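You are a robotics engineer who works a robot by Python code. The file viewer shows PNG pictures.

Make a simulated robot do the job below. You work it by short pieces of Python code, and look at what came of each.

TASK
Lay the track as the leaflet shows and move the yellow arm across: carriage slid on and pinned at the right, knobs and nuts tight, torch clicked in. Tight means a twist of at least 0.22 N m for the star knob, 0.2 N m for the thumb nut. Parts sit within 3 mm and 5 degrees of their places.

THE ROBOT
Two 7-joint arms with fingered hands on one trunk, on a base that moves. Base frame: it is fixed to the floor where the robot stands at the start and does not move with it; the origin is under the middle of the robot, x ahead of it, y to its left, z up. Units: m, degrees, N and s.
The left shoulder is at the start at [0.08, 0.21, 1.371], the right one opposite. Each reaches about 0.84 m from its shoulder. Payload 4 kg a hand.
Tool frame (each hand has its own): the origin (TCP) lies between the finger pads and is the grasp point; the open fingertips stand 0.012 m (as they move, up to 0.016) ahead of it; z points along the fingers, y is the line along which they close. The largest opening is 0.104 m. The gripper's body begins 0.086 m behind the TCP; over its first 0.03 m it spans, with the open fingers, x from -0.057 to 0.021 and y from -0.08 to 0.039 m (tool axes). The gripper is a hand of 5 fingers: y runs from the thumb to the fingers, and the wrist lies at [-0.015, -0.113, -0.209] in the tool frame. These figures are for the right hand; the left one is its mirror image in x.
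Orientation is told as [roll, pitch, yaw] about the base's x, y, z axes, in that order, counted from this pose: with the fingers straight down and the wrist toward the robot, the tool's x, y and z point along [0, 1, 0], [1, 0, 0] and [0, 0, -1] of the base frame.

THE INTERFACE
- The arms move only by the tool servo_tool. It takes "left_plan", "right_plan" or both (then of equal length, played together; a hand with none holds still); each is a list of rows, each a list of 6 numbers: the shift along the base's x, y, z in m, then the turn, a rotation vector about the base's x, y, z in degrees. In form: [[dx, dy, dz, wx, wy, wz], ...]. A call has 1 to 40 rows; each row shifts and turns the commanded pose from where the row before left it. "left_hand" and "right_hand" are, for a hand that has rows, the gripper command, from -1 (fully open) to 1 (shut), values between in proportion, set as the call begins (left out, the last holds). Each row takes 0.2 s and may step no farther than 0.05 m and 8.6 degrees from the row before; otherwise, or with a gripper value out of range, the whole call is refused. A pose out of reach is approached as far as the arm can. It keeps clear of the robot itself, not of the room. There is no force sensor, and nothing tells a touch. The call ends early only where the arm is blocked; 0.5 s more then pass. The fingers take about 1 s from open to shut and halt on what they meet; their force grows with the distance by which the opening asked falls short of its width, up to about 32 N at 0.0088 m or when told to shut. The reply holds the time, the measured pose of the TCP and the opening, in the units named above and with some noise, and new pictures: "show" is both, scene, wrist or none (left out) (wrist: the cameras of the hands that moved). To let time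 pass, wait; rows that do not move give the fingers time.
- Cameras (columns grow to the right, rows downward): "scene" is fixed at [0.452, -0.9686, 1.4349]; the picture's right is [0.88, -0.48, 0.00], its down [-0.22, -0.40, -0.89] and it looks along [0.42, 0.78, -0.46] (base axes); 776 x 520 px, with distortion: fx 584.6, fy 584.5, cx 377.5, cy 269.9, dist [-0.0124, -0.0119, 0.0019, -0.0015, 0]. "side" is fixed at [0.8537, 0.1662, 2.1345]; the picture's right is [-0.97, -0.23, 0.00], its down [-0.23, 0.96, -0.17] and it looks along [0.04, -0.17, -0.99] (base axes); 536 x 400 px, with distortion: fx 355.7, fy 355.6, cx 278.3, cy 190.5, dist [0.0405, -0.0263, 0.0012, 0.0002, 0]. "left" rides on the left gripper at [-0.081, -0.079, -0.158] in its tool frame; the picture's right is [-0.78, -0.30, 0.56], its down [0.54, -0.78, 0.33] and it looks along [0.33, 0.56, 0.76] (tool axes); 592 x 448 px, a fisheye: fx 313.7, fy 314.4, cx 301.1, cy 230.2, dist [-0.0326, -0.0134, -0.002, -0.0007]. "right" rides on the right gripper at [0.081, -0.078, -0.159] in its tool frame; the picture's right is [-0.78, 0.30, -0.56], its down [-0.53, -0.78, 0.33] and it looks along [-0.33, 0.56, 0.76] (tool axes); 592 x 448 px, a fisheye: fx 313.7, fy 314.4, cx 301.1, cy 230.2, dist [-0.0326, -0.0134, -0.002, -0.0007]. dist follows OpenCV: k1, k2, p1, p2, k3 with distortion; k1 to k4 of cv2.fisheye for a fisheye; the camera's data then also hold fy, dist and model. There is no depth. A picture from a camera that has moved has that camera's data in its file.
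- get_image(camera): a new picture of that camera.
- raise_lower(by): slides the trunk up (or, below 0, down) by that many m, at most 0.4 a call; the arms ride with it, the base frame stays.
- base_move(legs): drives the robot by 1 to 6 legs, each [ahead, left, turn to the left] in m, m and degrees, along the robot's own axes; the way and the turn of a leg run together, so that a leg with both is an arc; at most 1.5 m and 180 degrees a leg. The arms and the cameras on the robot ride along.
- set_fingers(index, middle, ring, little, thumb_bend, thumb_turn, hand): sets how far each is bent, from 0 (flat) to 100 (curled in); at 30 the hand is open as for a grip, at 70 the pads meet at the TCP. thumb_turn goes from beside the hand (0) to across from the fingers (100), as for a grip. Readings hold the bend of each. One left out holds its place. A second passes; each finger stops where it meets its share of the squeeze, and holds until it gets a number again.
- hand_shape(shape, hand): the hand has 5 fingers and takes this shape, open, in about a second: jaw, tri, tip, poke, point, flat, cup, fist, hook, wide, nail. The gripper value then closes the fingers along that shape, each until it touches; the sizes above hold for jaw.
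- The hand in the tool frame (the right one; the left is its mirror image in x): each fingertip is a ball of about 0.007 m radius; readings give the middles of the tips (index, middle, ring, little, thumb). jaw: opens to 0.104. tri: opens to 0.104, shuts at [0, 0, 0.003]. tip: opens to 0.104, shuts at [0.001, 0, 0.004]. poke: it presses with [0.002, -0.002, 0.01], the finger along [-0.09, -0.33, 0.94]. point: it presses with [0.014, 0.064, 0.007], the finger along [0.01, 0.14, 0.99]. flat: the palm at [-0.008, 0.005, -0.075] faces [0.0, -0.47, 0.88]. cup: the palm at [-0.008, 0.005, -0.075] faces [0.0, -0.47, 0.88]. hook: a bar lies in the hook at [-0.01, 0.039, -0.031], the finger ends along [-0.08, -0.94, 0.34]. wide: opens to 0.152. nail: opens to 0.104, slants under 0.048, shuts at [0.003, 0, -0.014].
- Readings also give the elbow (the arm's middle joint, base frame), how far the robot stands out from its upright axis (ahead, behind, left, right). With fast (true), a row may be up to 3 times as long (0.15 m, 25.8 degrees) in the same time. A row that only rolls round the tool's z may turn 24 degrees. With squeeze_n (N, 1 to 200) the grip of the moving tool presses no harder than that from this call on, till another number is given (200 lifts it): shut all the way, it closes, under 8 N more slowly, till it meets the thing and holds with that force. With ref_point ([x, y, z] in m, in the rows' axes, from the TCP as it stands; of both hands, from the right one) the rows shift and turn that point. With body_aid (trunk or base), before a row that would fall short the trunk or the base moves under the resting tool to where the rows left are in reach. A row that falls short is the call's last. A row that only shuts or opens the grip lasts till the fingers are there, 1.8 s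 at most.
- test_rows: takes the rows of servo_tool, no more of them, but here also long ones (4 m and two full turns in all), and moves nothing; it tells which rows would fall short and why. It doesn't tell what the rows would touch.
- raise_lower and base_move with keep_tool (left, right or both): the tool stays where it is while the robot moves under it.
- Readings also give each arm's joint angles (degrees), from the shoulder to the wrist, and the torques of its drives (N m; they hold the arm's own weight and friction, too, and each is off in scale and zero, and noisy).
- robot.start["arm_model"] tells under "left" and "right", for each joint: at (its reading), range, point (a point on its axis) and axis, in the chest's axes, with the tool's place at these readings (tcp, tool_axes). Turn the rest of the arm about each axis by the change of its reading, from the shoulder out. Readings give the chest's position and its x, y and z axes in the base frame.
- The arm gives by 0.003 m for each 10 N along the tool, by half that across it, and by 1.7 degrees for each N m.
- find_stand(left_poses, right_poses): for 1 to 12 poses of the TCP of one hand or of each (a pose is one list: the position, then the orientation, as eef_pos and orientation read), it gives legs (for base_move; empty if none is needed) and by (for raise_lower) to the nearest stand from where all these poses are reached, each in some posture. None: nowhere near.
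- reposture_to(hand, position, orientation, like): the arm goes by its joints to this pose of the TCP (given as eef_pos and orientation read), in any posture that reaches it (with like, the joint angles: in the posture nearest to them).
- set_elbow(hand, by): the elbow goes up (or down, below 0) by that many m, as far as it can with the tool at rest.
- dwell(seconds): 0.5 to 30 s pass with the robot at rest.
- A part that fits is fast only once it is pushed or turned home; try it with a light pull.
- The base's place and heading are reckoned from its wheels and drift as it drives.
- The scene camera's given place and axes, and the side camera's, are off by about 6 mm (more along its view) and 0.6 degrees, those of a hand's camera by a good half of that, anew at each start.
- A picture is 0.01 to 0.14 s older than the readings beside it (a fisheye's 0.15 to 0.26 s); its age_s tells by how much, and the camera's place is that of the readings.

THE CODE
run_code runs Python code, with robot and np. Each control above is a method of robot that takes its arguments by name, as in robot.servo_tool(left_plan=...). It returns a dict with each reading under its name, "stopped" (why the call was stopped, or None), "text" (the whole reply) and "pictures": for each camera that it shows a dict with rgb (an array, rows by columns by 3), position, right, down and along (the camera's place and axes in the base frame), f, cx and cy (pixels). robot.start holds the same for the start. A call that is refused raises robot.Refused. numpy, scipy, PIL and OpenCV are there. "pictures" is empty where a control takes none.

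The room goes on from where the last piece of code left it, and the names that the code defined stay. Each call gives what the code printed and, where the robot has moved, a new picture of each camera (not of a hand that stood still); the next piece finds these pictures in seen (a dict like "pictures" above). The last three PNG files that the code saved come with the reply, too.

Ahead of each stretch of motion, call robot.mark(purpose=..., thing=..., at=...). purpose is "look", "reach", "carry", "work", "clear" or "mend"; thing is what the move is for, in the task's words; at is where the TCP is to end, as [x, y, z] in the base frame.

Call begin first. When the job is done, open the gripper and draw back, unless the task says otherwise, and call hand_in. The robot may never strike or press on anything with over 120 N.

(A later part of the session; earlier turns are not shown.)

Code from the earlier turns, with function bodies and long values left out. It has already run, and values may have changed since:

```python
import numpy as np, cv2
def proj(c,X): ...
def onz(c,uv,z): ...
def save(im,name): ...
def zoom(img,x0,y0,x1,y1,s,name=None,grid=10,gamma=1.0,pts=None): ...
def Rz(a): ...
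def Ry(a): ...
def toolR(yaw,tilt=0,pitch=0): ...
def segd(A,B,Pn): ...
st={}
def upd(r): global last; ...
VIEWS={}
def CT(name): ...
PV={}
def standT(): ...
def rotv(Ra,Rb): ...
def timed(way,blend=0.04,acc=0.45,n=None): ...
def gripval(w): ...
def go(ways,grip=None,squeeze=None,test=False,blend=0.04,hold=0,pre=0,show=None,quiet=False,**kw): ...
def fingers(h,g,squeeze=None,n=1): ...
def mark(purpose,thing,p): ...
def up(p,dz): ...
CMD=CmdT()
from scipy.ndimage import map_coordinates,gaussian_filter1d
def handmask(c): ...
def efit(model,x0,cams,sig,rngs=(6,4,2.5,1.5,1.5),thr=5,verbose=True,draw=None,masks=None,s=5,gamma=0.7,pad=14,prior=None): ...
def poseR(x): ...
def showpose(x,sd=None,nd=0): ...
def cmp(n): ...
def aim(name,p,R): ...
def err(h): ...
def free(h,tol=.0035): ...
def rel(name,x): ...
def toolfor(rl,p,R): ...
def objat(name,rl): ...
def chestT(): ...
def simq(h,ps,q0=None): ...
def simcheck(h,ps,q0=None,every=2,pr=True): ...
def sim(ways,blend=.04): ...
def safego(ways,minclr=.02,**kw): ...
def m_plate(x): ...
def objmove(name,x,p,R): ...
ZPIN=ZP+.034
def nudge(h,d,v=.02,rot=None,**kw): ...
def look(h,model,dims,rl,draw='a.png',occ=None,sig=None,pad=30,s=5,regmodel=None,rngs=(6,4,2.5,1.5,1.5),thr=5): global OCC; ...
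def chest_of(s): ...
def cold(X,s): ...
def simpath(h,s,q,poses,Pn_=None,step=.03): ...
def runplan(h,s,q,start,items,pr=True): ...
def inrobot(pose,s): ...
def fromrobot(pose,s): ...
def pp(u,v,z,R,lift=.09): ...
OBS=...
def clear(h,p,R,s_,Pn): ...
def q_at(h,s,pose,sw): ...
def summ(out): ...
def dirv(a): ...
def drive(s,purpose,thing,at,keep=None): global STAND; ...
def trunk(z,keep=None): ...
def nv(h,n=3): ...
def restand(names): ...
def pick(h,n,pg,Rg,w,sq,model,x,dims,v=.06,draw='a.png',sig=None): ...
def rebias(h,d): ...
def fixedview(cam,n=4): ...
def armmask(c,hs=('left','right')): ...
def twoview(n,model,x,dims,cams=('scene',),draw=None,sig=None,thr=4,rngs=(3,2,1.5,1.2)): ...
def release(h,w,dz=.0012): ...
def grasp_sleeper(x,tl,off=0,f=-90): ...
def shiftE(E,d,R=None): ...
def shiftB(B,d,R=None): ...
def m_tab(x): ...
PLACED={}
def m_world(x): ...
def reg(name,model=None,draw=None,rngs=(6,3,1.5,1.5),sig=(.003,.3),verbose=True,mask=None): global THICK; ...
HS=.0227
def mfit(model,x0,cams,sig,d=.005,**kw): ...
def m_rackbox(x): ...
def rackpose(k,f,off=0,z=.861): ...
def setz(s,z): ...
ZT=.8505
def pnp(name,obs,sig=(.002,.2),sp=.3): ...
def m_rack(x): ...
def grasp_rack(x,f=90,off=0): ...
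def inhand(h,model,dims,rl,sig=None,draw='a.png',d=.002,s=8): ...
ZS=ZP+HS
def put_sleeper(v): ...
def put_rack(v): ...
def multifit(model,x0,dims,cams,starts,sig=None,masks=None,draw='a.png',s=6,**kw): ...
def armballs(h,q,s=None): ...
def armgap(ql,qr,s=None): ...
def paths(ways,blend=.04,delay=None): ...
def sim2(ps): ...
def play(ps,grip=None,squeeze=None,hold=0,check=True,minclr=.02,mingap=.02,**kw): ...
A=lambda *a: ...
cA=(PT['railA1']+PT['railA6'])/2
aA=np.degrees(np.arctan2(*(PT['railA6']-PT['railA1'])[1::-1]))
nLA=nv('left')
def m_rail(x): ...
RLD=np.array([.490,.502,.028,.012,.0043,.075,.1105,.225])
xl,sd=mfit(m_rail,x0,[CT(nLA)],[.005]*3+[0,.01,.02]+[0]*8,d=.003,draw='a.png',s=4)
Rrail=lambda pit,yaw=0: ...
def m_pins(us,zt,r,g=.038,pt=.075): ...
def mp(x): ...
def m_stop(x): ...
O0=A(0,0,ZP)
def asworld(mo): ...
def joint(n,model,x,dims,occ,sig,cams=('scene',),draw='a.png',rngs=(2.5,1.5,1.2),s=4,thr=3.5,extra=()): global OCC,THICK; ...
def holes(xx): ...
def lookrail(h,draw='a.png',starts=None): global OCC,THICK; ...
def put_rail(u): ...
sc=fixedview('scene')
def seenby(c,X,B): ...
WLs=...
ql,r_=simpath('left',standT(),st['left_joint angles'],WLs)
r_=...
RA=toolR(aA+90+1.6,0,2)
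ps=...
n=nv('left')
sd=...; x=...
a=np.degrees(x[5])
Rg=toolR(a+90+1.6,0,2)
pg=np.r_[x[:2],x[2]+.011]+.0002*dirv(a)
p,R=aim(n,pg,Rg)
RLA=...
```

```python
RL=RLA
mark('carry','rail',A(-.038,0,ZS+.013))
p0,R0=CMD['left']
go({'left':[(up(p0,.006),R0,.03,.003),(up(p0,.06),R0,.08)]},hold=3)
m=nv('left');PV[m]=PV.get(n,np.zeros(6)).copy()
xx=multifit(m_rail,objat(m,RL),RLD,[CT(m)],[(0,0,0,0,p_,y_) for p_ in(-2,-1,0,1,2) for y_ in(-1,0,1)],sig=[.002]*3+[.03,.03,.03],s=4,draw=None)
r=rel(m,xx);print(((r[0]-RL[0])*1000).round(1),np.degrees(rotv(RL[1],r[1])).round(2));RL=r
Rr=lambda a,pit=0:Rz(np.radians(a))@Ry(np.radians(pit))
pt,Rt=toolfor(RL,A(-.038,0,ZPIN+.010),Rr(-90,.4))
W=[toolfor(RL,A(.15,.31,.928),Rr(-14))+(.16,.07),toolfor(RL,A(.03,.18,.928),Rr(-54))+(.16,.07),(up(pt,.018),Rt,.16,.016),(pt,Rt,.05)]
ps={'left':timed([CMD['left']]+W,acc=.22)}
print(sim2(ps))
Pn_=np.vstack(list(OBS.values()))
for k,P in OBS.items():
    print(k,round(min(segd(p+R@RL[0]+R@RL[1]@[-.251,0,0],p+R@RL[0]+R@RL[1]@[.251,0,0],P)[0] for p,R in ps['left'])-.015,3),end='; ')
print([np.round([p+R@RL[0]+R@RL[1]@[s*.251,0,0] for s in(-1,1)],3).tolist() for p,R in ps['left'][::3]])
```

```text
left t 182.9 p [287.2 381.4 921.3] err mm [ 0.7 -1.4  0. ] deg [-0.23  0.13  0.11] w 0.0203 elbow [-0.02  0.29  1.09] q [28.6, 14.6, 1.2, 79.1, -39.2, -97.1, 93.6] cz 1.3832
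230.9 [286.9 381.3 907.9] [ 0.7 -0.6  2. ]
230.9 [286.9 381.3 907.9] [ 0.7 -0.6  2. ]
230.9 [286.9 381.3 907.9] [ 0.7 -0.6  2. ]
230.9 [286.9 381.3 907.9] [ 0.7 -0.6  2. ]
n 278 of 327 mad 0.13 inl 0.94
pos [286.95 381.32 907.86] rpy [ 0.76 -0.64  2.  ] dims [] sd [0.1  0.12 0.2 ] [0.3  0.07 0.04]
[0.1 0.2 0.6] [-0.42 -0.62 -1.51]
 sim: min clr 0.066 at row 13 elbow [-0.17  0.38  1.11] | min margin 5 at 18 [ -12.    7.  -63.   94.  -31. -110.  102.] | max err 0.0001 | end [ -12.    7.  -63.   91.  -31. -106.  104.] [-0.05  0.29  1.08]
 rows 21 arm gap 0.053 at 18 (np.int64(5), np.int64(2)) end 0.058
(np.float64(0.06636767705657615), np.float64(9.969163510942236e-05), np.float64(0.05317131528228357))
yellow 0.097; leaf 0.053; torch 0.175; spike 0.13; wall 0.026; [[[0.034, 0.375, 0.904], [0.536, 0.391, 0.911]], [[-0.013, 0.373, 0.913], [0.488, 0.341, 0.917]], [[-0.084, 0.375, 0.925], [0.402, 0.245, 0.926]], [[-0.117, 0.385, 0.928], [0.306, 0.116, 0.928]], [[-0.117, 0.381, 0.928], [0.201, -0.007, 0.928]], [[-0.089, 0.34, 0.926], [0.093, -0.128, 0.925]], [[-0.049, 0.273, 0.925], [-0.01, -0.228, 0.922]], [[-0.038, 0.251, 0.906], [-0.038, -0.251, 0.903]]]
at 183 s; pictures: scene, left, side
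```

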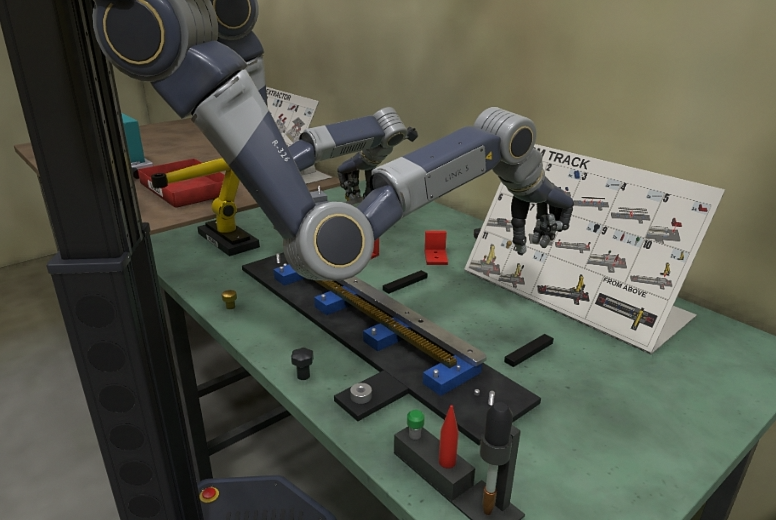

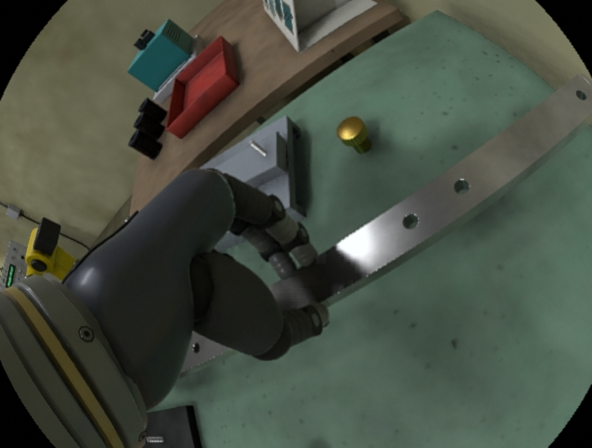

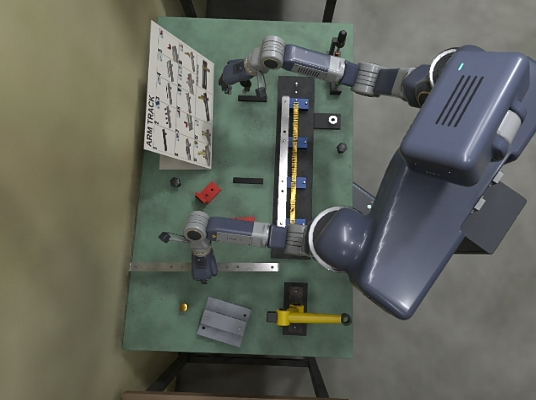

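```python
play(ps,hold=5,check=False)
LM={'pins':m_pins((-1,),.0325,.0038)}
n,x2=lookrail('left',starts=[(0,0,0,0,p_,y_) for p_ in(-1.5,-.7,0,.7,1.5) for y_ in(-2,-1,0,1,2)])
```

```text
left t 188.2 p [-38.4  -3.1 918.5] err mm [-0.7 -1.6  0.7] deg [-0.07  0.11  0.26] w 0.0196 elbow [-0.04  0.29  1.09] q [-10.2, 7.6, -66.2, 90.9, -29.6, -107.1, 105.0] cz 1.3851
279.8 [-38.4  -1.7 904.1] [  0.7  -0.3 -91.7]
279.8 [-38.4  -1.7 904.1] [  0.7  -0.3 -91.7]
279.8 [-38.4  -1.7 904.1] [  0.7  -0.3 -91.7]
279.8 [-38.4  -1.7 904.1] [  0.7  -0.3 -91.7]
n 291 of 295 mad 0.09 inl 0.97
pos [-38.41  -1.66 904.1 ] rpy [  0.71  -0.3  -91.68] dims [] sd [0.11 0.09 0.21] [0.27 0.09 0.04]
 holes [[6.2, -1.8, 8.4], [1.8, -1.7, 9.2], [-2.6, -1.6, 10.0], [-7.0, -1.6, 10.8]]
n 1776 of 1849 mad 0.1 inl 0.95
 adj [[0.41, -0.09, 0.28, 0.04, 0.12, 0.01], [3.07, 0.08, -2.12, 0.09, 0.09, 0.06]]
pos [-38.47  -1.63 904.58] rpy [  0.6   -0.13 -91.62] dims [] sd [0.15 0.11 0.21] [0.26 0.07 0.04]
 holes [[5.9, -1.7, 9.6], [1.7, -1.7, 9.9], [-2.6, -1.6, 10.3], [-6.8, -1.5, 10.6]]
L66 [-37.7  -3.3 917.7] cmd [0.  1.8 0.1] [ 0.08 -0.2  -0.23] cam [-0.1 -1.1  1.3] [ 0.03 -0.09  0.13] read [-0.7  0.2  0.8] [ 0.01 -0.1   0.03]
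 slip [ 0.18 -0.4  -0.2 ] [-0.81 -0.49  1.83] torq [0.28, 4.86, 0.68, 5.76, -1.24, -0.21, -0.08]
at 188 s; pictures: scene, left, side, a.png
```

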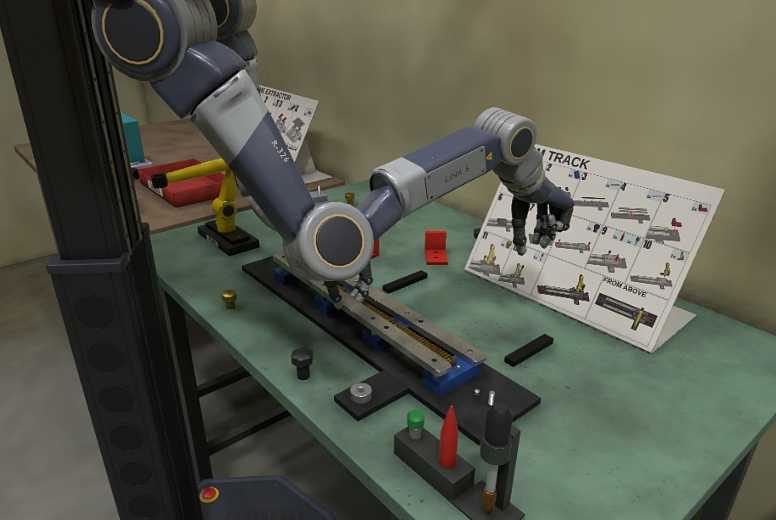

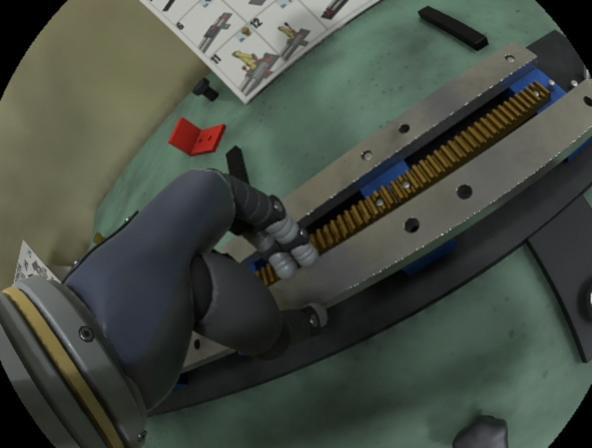

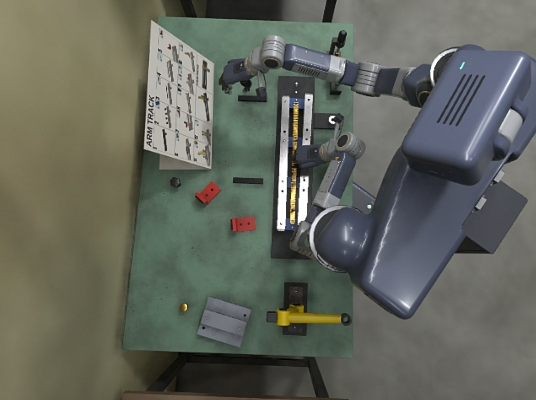

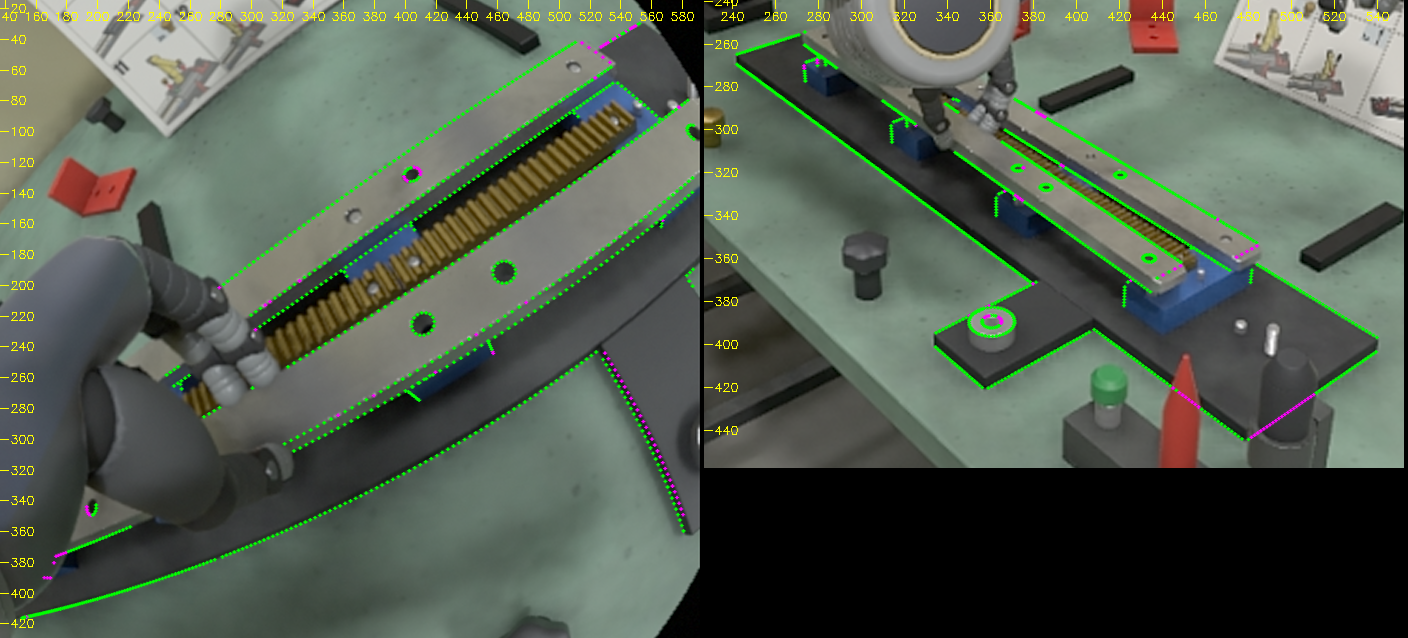

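```python
RL=rel(n,x2)
p,R=objmove(n,x2,A(-.038,0,ZPIN+.0045),Rrail(.45))
go({'left':[(p,R,.012)]},hold=5)
n,x2=lookrail('left')
```

```text
left t 190.1 p [-37.7  -2.1 914. ] err mm [-0.6 -2.1  1.8] deg [ 0.12  0.43 -0.05] w 0.0191 elbow [-0.04  0.28  1.09] q [-10.9, 8.4, -65.3, 89.7, -27.6, -107.5, 106.1] cz 1.3851
71.6 [-37.3  -2.  899.2] [ -0.2  -2.3 -90.1]
67.6 [-38.5  -0.2 901.3] [  0.3  -1.7 -90.3]
64.8 [-38.5  -1.1 901.5] [  0.2  -0.2 -89.7]
64.0 [-38.5   0.8 901.4] [  0.1   1.1 -89.3]
n 134 of 293 mad 0.44 inl 0.64
pos [-37.17  -2.02 898.88] rpy [ -0.59  -2.29 -90.08] dims [] sd [0.27 0.15 0.46] [0.57 0.22 0.11]
 holes [[1.1, -2.2, -4.6], [0.9, -2.1, 1.4], [0.7, -2.0, 7.4], [0.5, -1.8, 13.4]]
n 1636 of 1883 mad 0.12 inl 0.92
 adj [[-0.55, 0.04, -0.35, -0.02, -0.16, -0.0], [3.39, 0.05, -1.43, 0.08, 0.14, 0.05]]
pos [-36.43  -1.17 897.47] rpy [ -0.58  -0.21 -89.35] dims [] sd [0.21 0.15 0.25] [0.45 0.09 0.07]
 holes [[-1.0, -1.2, 2.1], [0.7, -1.2, 2.7], [2.4, -1.2, 3.2], [4.1, -1.1, 3.8]]
L67 [-37.5  -2.1 912.2] cmd [ 0.4  2.  -0.1] [-0.12 -0.25  0.08] cam [-1.  -0.6  1.4] [0.04 0.14 0.01] read [-0.2 -0.1  1.8] [-0.    0.19  0.03]
 slip [-1.07  1.93  1.71] [ 0.58 -0.85 -0.96] torq [0.07, 5.02, 0.47, 5.83, -1.22, -0.22, -0.06]
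at 190 s; pictures: scene, left, side, a.png
```

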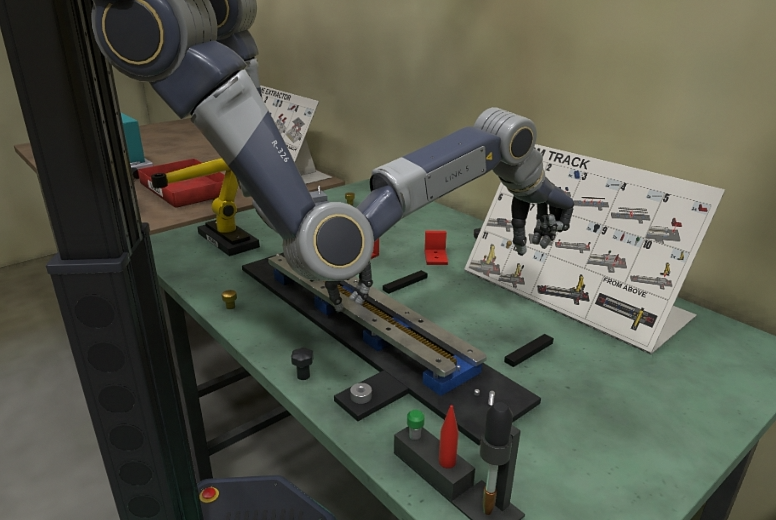

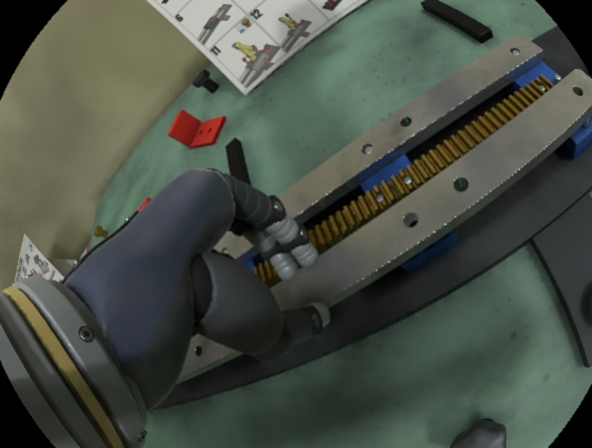

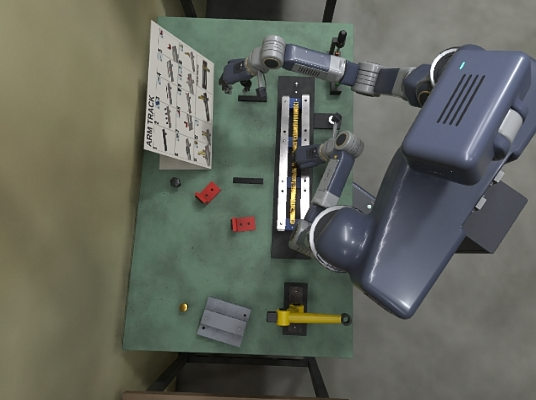

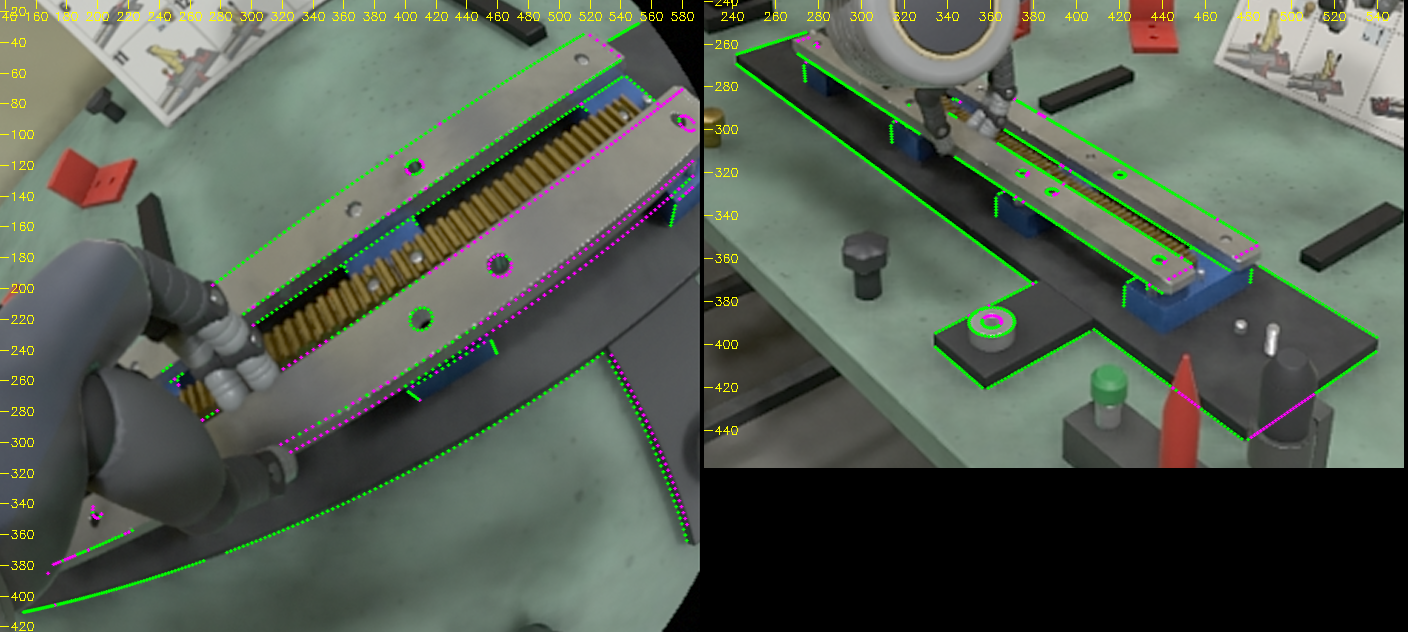

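```python
THICK=.012
x=multifit(m_rail,objat(n,RL),RLD,[CT(n)],[(0,0,0,0,p_,y_) for p_ in(-1,0,1) for y_ in(1,1.5,2,2.5,3)],sig=[.002]*3+[.02,.03,.03],draw='a.png',s=3);holes(x)
r=rel(n,x);print(' slip',((r[0]-RL[0])*1000).round(2),np.degrees(rotv(RL[1],r[1])).round(2))
def quick(h,x,nref):
    m=nv(h,1);PV[m]=PV[nref].copy();c=CT(nref);c['rgb']=VIEWS[m]['rgb']
    xx,sd=efit(m_rail,np.r_[x[:6],RLD],[c],[.002]*3+[.02,.03,.03]+[0]*8,verbose=False,rngs=(8,5,3,1.5));print(st['t'],round(LASTINL),(xx[:3]*1000).round(1),np.degrees(xx[3:6]).round(2));return xx
xx=quick('left',x,n)
for i in range(2):
    upd(robot.dwell(seconds=.5));xx=quick('left',xx,n)
print(st['left_fingertips'],st['left_bend'])
```

```text
316.2 [-38.5  -1.1 898.5] [  0.3   0.8 -87.4]
316.2 [-38.5  -1.1 898.5] [  0.3   0.8 -87.4]
316.2 [-38.5  -1.1 898.5] [  0.3   0.8 -87.4]
316.2 [-38.5  -1.1 898.5] [  0.3   0.8 -87.4]
n 326 of 334 mad 0.12 inl 0.98
pos [-38.51  -1.06 898.5 ] rpy [  0.35   0.82 -87.44] dims [] sd [0.1  0.09 0.17] [0.26 0.07 0.04]
 holes [[-10.6, -1.3, 7.2], [-3.9, -1.1, 5.1], [2.8, -1.0, 2.9], [9.6, -0.8, 0.8]]
 slip [-0.88 -0.14  0.67] [-0.33  0.18 -2.88]
190.1 316 [-38.5  -1.1 898.5] [  0.35   0.82 -87.44]
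190.6 236 [-38.3  -0.8 898.4] [  0.49   0.55 -89.11]
191.1 297 [-38.4  -0.9 898.5] [  0.16   0.03 -89.07]
[[-0.0081, 0.0173, 0.0035], [0.0086, 0.0174, 0.0031], [0.0251, -0.0043, -0.0643], [0.0371, -0.0061, -0.07], [0.0012, -0.0198, 0.0024]] [63.0, 63.0, 100.0, 100.0, 60.0, 100.0]
at 191 s; pictures: scene, side, a.png
```

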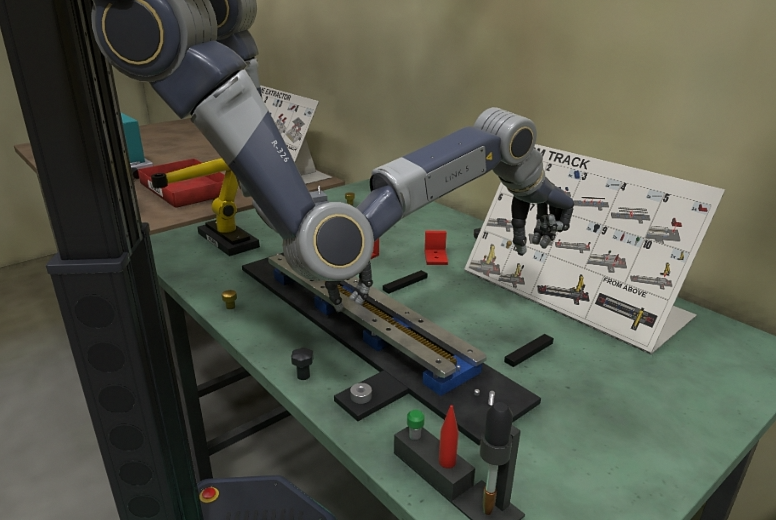

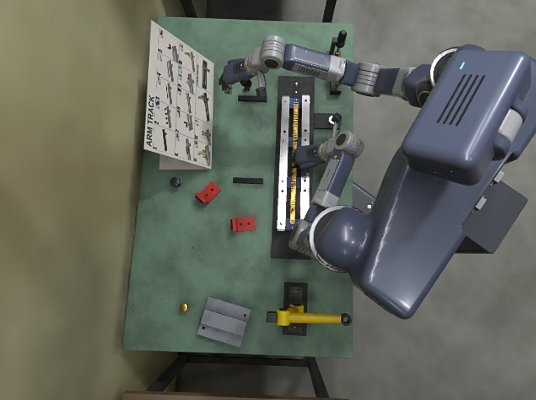

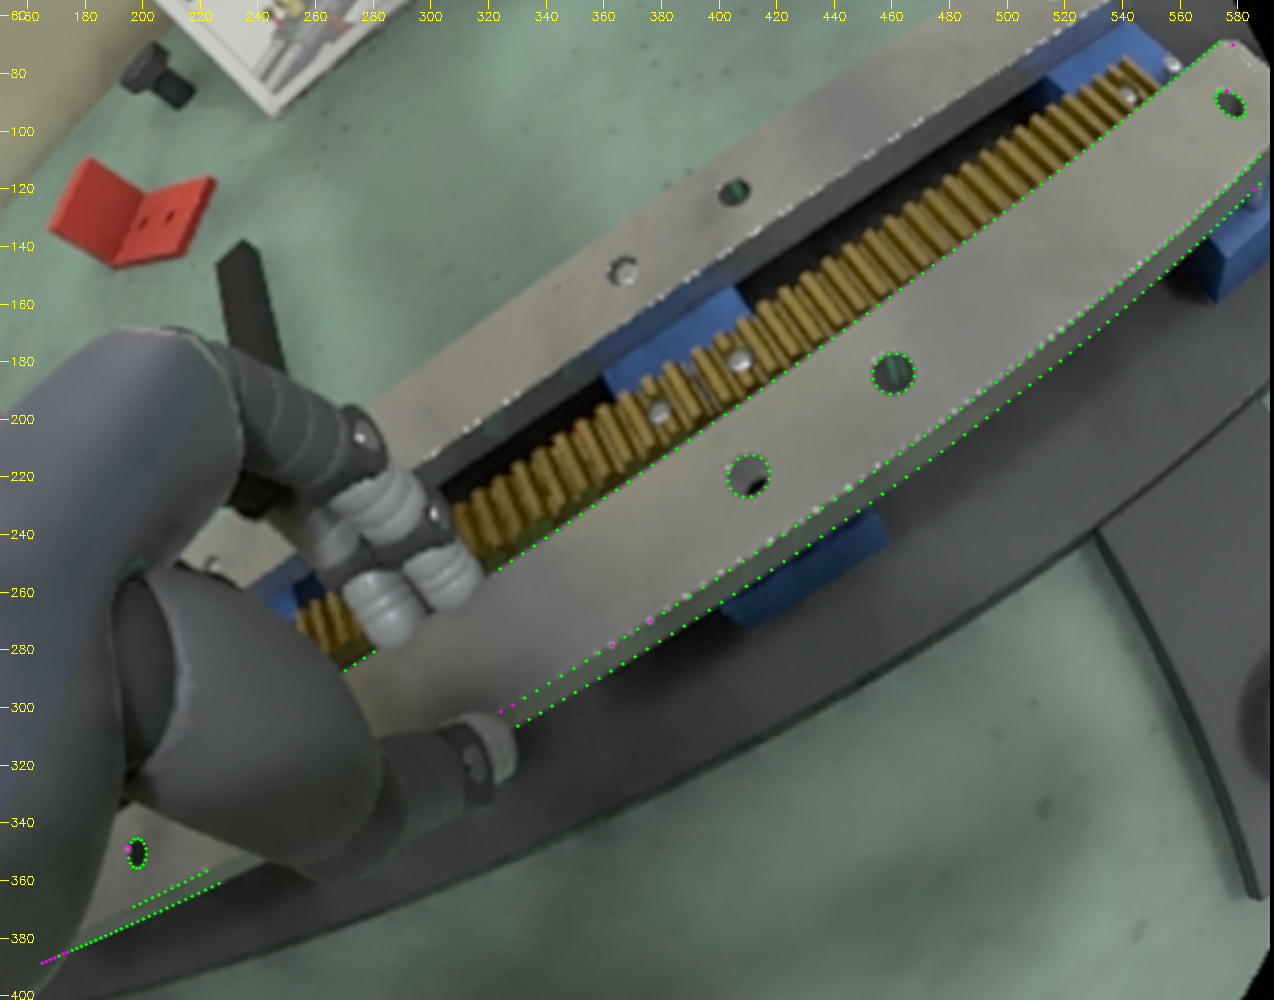

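```python
def quick(h,x,nref,ys=(-1.5,0,1.5)):
    m=nv(h,1);PV[m]=PV[nref].copy();c=CT(nref);c['rgb']=VIEWS[m]['rgb'];best=None
    for y_ in ys:
        xx,sd=efit(m_rail,np.r_[x[:5],x[5]+np.radians(y_),RLD],[c],[.002]*3+[.02,.03,.03]+[0]*8,verbose=False,rngs=(6,3,1.5))
        if best is None or LASTINL>best[0]: best=(LASTINL,xx)
    xx=best[1];print(st['t'],round(best[0]),(xx[:3]*1000).round(1),np.degrees(xx[3:6]).round(2),st[h+'_fingertips'][:2],st[h+'_fingertips'][4]);return xx
for i in range(5):
    upd(robot.dwell(seconds=.5));xx=quick('left',xx,n)
```

```text
191.6 295 [-38.4  -0.8 898.6] [  0.17  -0.05 -89.12] [[-0.0081, 0.0173, 0.0035], [0.0086, 0.0174, 0.0031]] [0.0012, -0.0198, 0.0024]
192.2 298 [-38.5  -0.8 898.6] [  0.23   0.15 -89.1 ] [[-0.0081, 0.0173, 0.0035], [0.0086, 0.0174, 0.0031]] [0.0012, -0.0198, 0.0024]
192.7 284 [-38.6  -1.1 898.6] [  0.04   0.15 -89.94] [[-0.0082, 0.0158, 0.0038], [0.0067, 0.0176, 0.0044]] [0.0012, -0.0198, 0.0024]
193.2 269 [-38.6  -1.  898.6] [ -0.02  -0.36 -90.97] [[-0.0082, 0.0158, 0.0038], [0.0067, 0.0176, 0.0044]] [0.0012, -0.0198, 0.0024]
193.7 271 [-38.7  -1.1 898.7] [ -0.11  -0.6  -90.87] [[-0.0082, 0.0158, 0.0038], [0.0079, 0.0178, 0.0039]] [0.0012, -0.0198, 0.0024]
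at 194 s; pictures: scene, side
```

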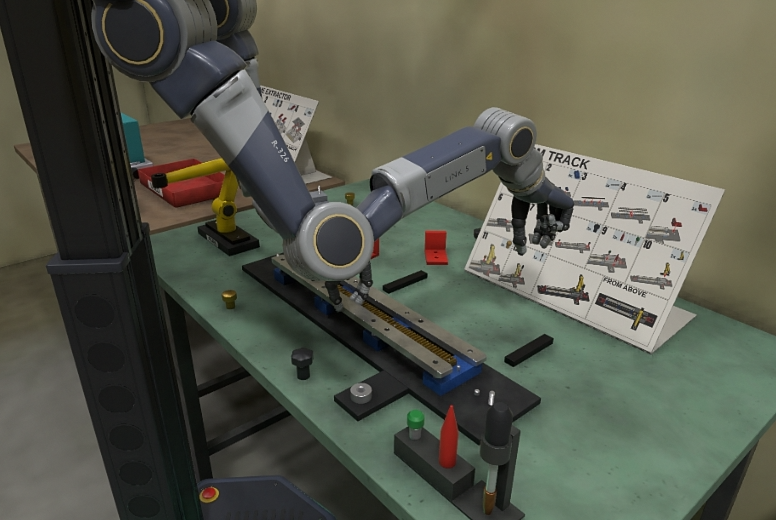

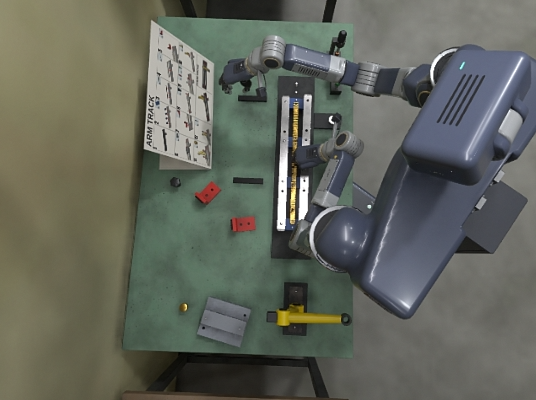

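```python
upd(robot.set_fingers(index=63,middle=63,thumb_bend=60.5,hand='left'));print(st['left_bend'],st['left_width'],st['left_shape'])
xx=quick('left',xx,n)
for i in range(2):
    upd(robot.dwell(seconds=.6));xx=quick('left',xx,n)
```

```text
[63.0, 63.0, 100.0, 100.0, 61.0, 100.0] 0.0229 fingers
195.5 76 [-38.2  -1.7 897.2] [ -0.07   0.11 -89.95] [[-0.006, 0.0158, 0.0048], [0.012, 0.0178, 0.0038]] [0.0009, -0.0209, 0.0029]
196.1 74 [-38.2  -1.9 896.8] [  0.16  -0.15 -90.08] [[-0.006, 0.0158, 0.0048], [0.012, 0.0178, 0.0038]] [0.0009, -0.0209, 0.0029]
196.7 74 [-38.1  -1.9 896.6] [  0.44  -0.23 -90.12] [[-0.006, 0.0158, 0.0048], [0.012, 0.0178, 0.0038]] [0.0009, -0.0209, 0.0029]
at 197 s; pictures: scene, left, side
```

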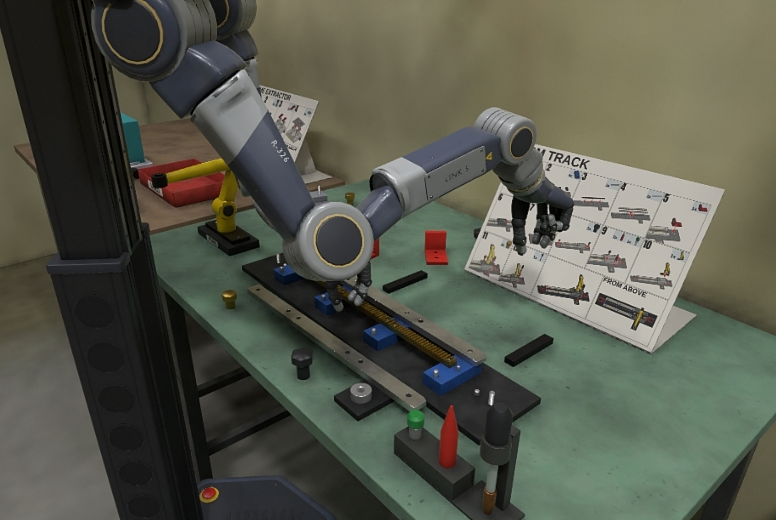

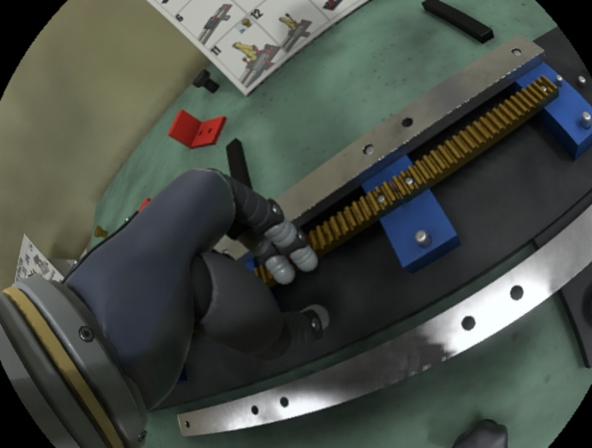

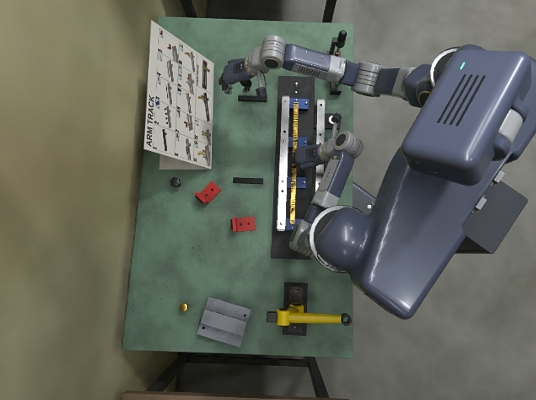

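```python
n=nv('left');OCC=[(A(-.1,0,ZT),np.eye(3),[(-.025,.025,-.26,.26,0,.03)])];LM={'pins':m_pins((-1,),.0325,.0038)}
reg(n)
c=CT(n);sc=fixedview('scene',6)
print(onz(c,[[187,425],[255,410],[284,402],[468,323],[516,292]],.868).round(4))
zoom(c['rgb'],165,385,300,447,10,'a.png',10,.8)
zoom(sc['rgb'],335,360,440,430,12,'b.png',10,.7)
zoom(sc['rgb'],215,270,320,340,12,'c.png',10,.7)
```

```text
n 405 of 411 mad 0.15 inl 0.9
L79 [-36.1  -1.4 912.4] cmd [-0.9  1.4 -0.2] [-0.11 -0.49  0.11] cam [-0.7 -1.5  0.7] [ 0.08 -0.19  0.13] read [-0.8 -0.7  0.9] [ 0.01 -0.06  0.06]
[[-0.0979  0.2145  0.868 ]
 [-0.0964  0.1054  0.868 ]
 [-0.0962  0.0723  0.868 ]
 [-0.095  -0.0758  0.868 ]
 [-0.0943 -0.1115  0.868 ]]
at 197 s; pictures: a.png, b.png, c.png
```

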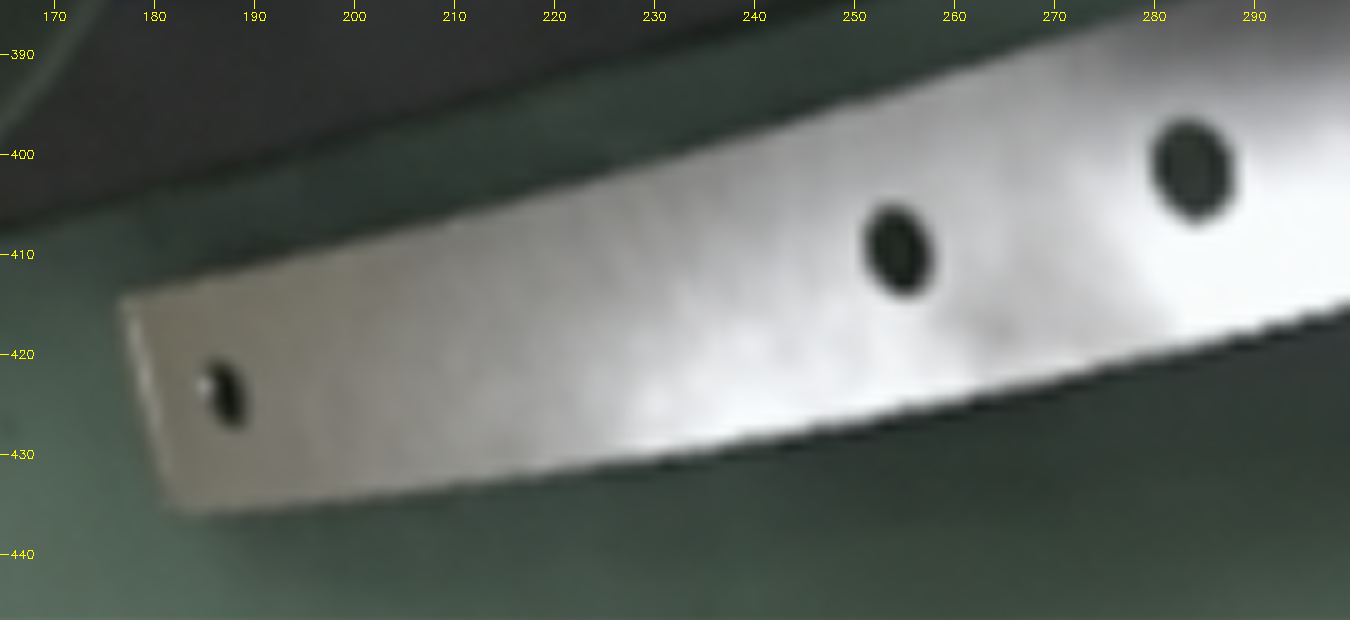

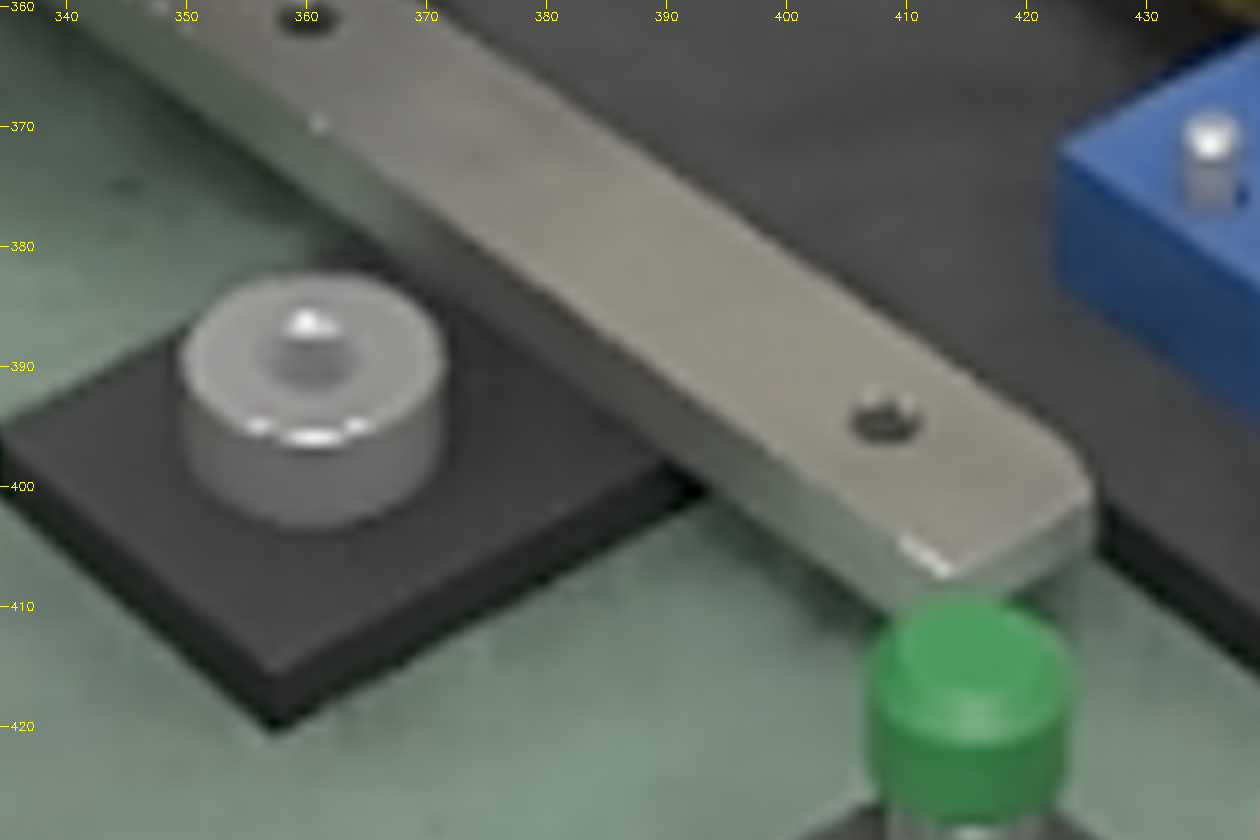

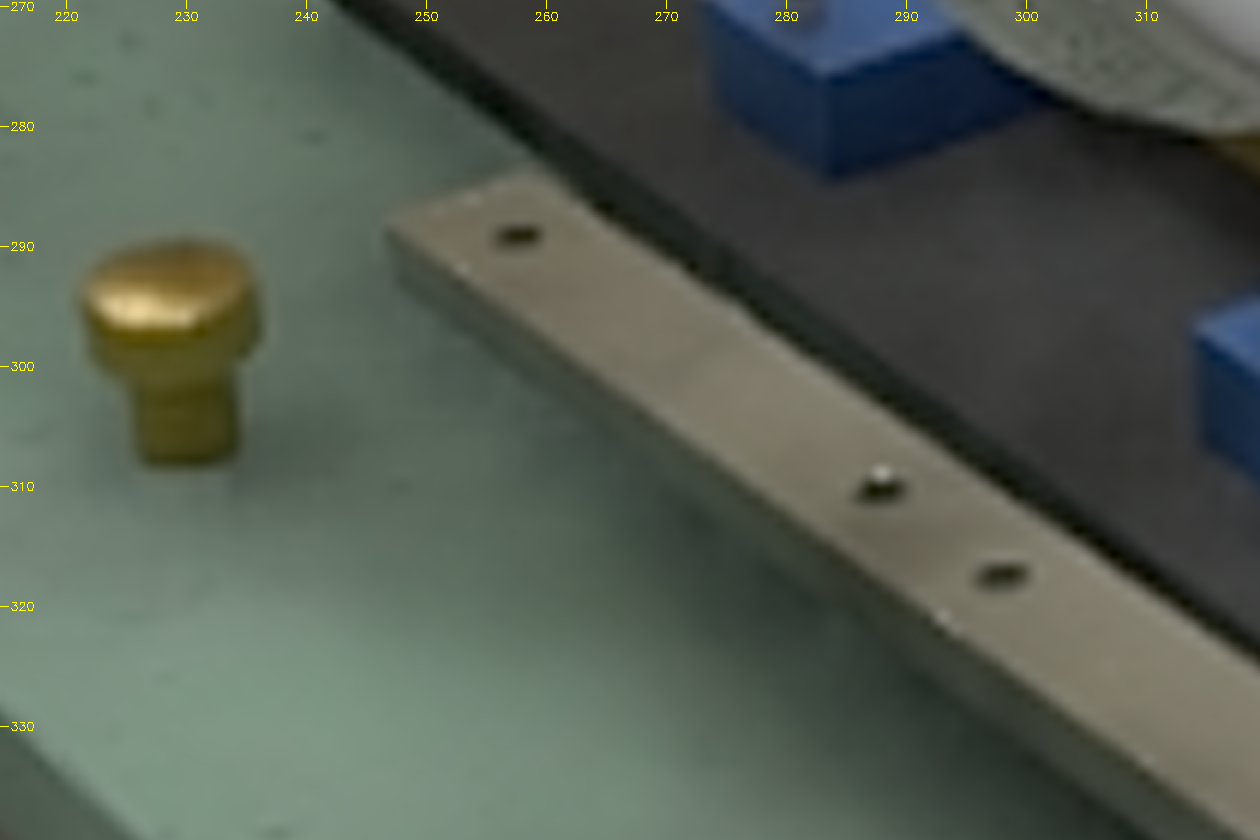

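```python
THICK=.012
x0=np.r_[-.096,0,ZT+.006,0,np.radians(-1.4),np.radians(-89.5),RLD]
xf=multifit(m_rail,x0,RLD,[CT(n),sc],[(a_,b,0,0,0,0) for a_ in(-2,0,2) for b in(-3,0,3)],sig=[.003]*3+[.02,.02,.02],masks=[handmask(CT(n)),armmask(sc)],s=3,draw='a.png')
def railtex(c,x,res=.0004):
    R=poseR(x);gx,gy=np.meshgrid(np.arange(-.255,.255,res),np.arange(-.016,.016,res));X=x[:3]+np.c_[gx.ravel(),-gy.ravel(),np.full(gx.size,.012)]@R.T
    uv=proj(c,X);im=np.asarray(c['rgb'],np.float32);return np.stack([map_coordinates(im[...,k],[uv[:,1],uv[:,0]],order=3,mode='constant').reshape(gx.shape) for k in range(3)],2)
def hp(t,g=6):
    from scipy.ndimage import gaussian_filter
    y=t.mean(2);m=np.zeros_like(y);m[9:-9]=1;lo=gaussian_filter(y*m,(14,22))/(gaussian_filter(m,(14,22))+1e-6);return np.clip(128+g*128*(y/(lo+1)-1)*m,0,255)[...,None].repeat(3,2)
fits={}
for k,xi in[('L63',np.r_[.2857,.3814,.8508,0,0,.01]),('L64',np.r_[.286,.3796,.8492,0,0,.006]),('L66',np.r_[-.0384,-.0017,.9041,0,0,np.radians(-91.68)]),('L67',np.r_[-.0385,-.001,.8985,0,.014,np.radians(-87.44)])]:
    fits[k]=efit(m_rail,np.r_[xi,RLD],[CT(k)],[.002]*3+[.02]*3+[0]*8,rngs=(3,1.5))[0]
T=[railtex(CT(k),v) for k,v in fits.items()]+[railtex(CT(nLA),xl),railtex(CT(n),xf),railtex(sc,xf)]
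save(np.vstack(T).clip(0,255).astype(np.uint8),'b.png');save(np.vstack([hp(t) for t in T]).astype(np.uint8),'c.png')
```

```text
737.3 [-95.4  -1.5 857.4] [  0.5  -1.9 -89.8]
737.3 [-95.4  -1.5 857.4] [  0.5  -1.9 -89.8]
737.3 [-95.4  -1.5 857.4] [  0.5  -1.9 -89.8]
737.3 [-95.4  -1.5 857.4] [  0.5  -1.9 -89.8]
n 770 of 797 mad 0.09 inl 0.98
pos [-95.36  -1.5  857.44] rpy [  0.51  -1.87 -89.76] dims [] sd [0.04 0.09 0.09] [0.29 0.04 0.02]
n 306 of 345 mad 0.1 inl 0.96
n 272 of 297 mad 0.11 inl 0.98
n 290 of 294 mad 0.09 inl 0.97
n 327 of 334 mad 0.12 inl 0.98
at 197 s; pictures: a.png, b.png, c.png
```

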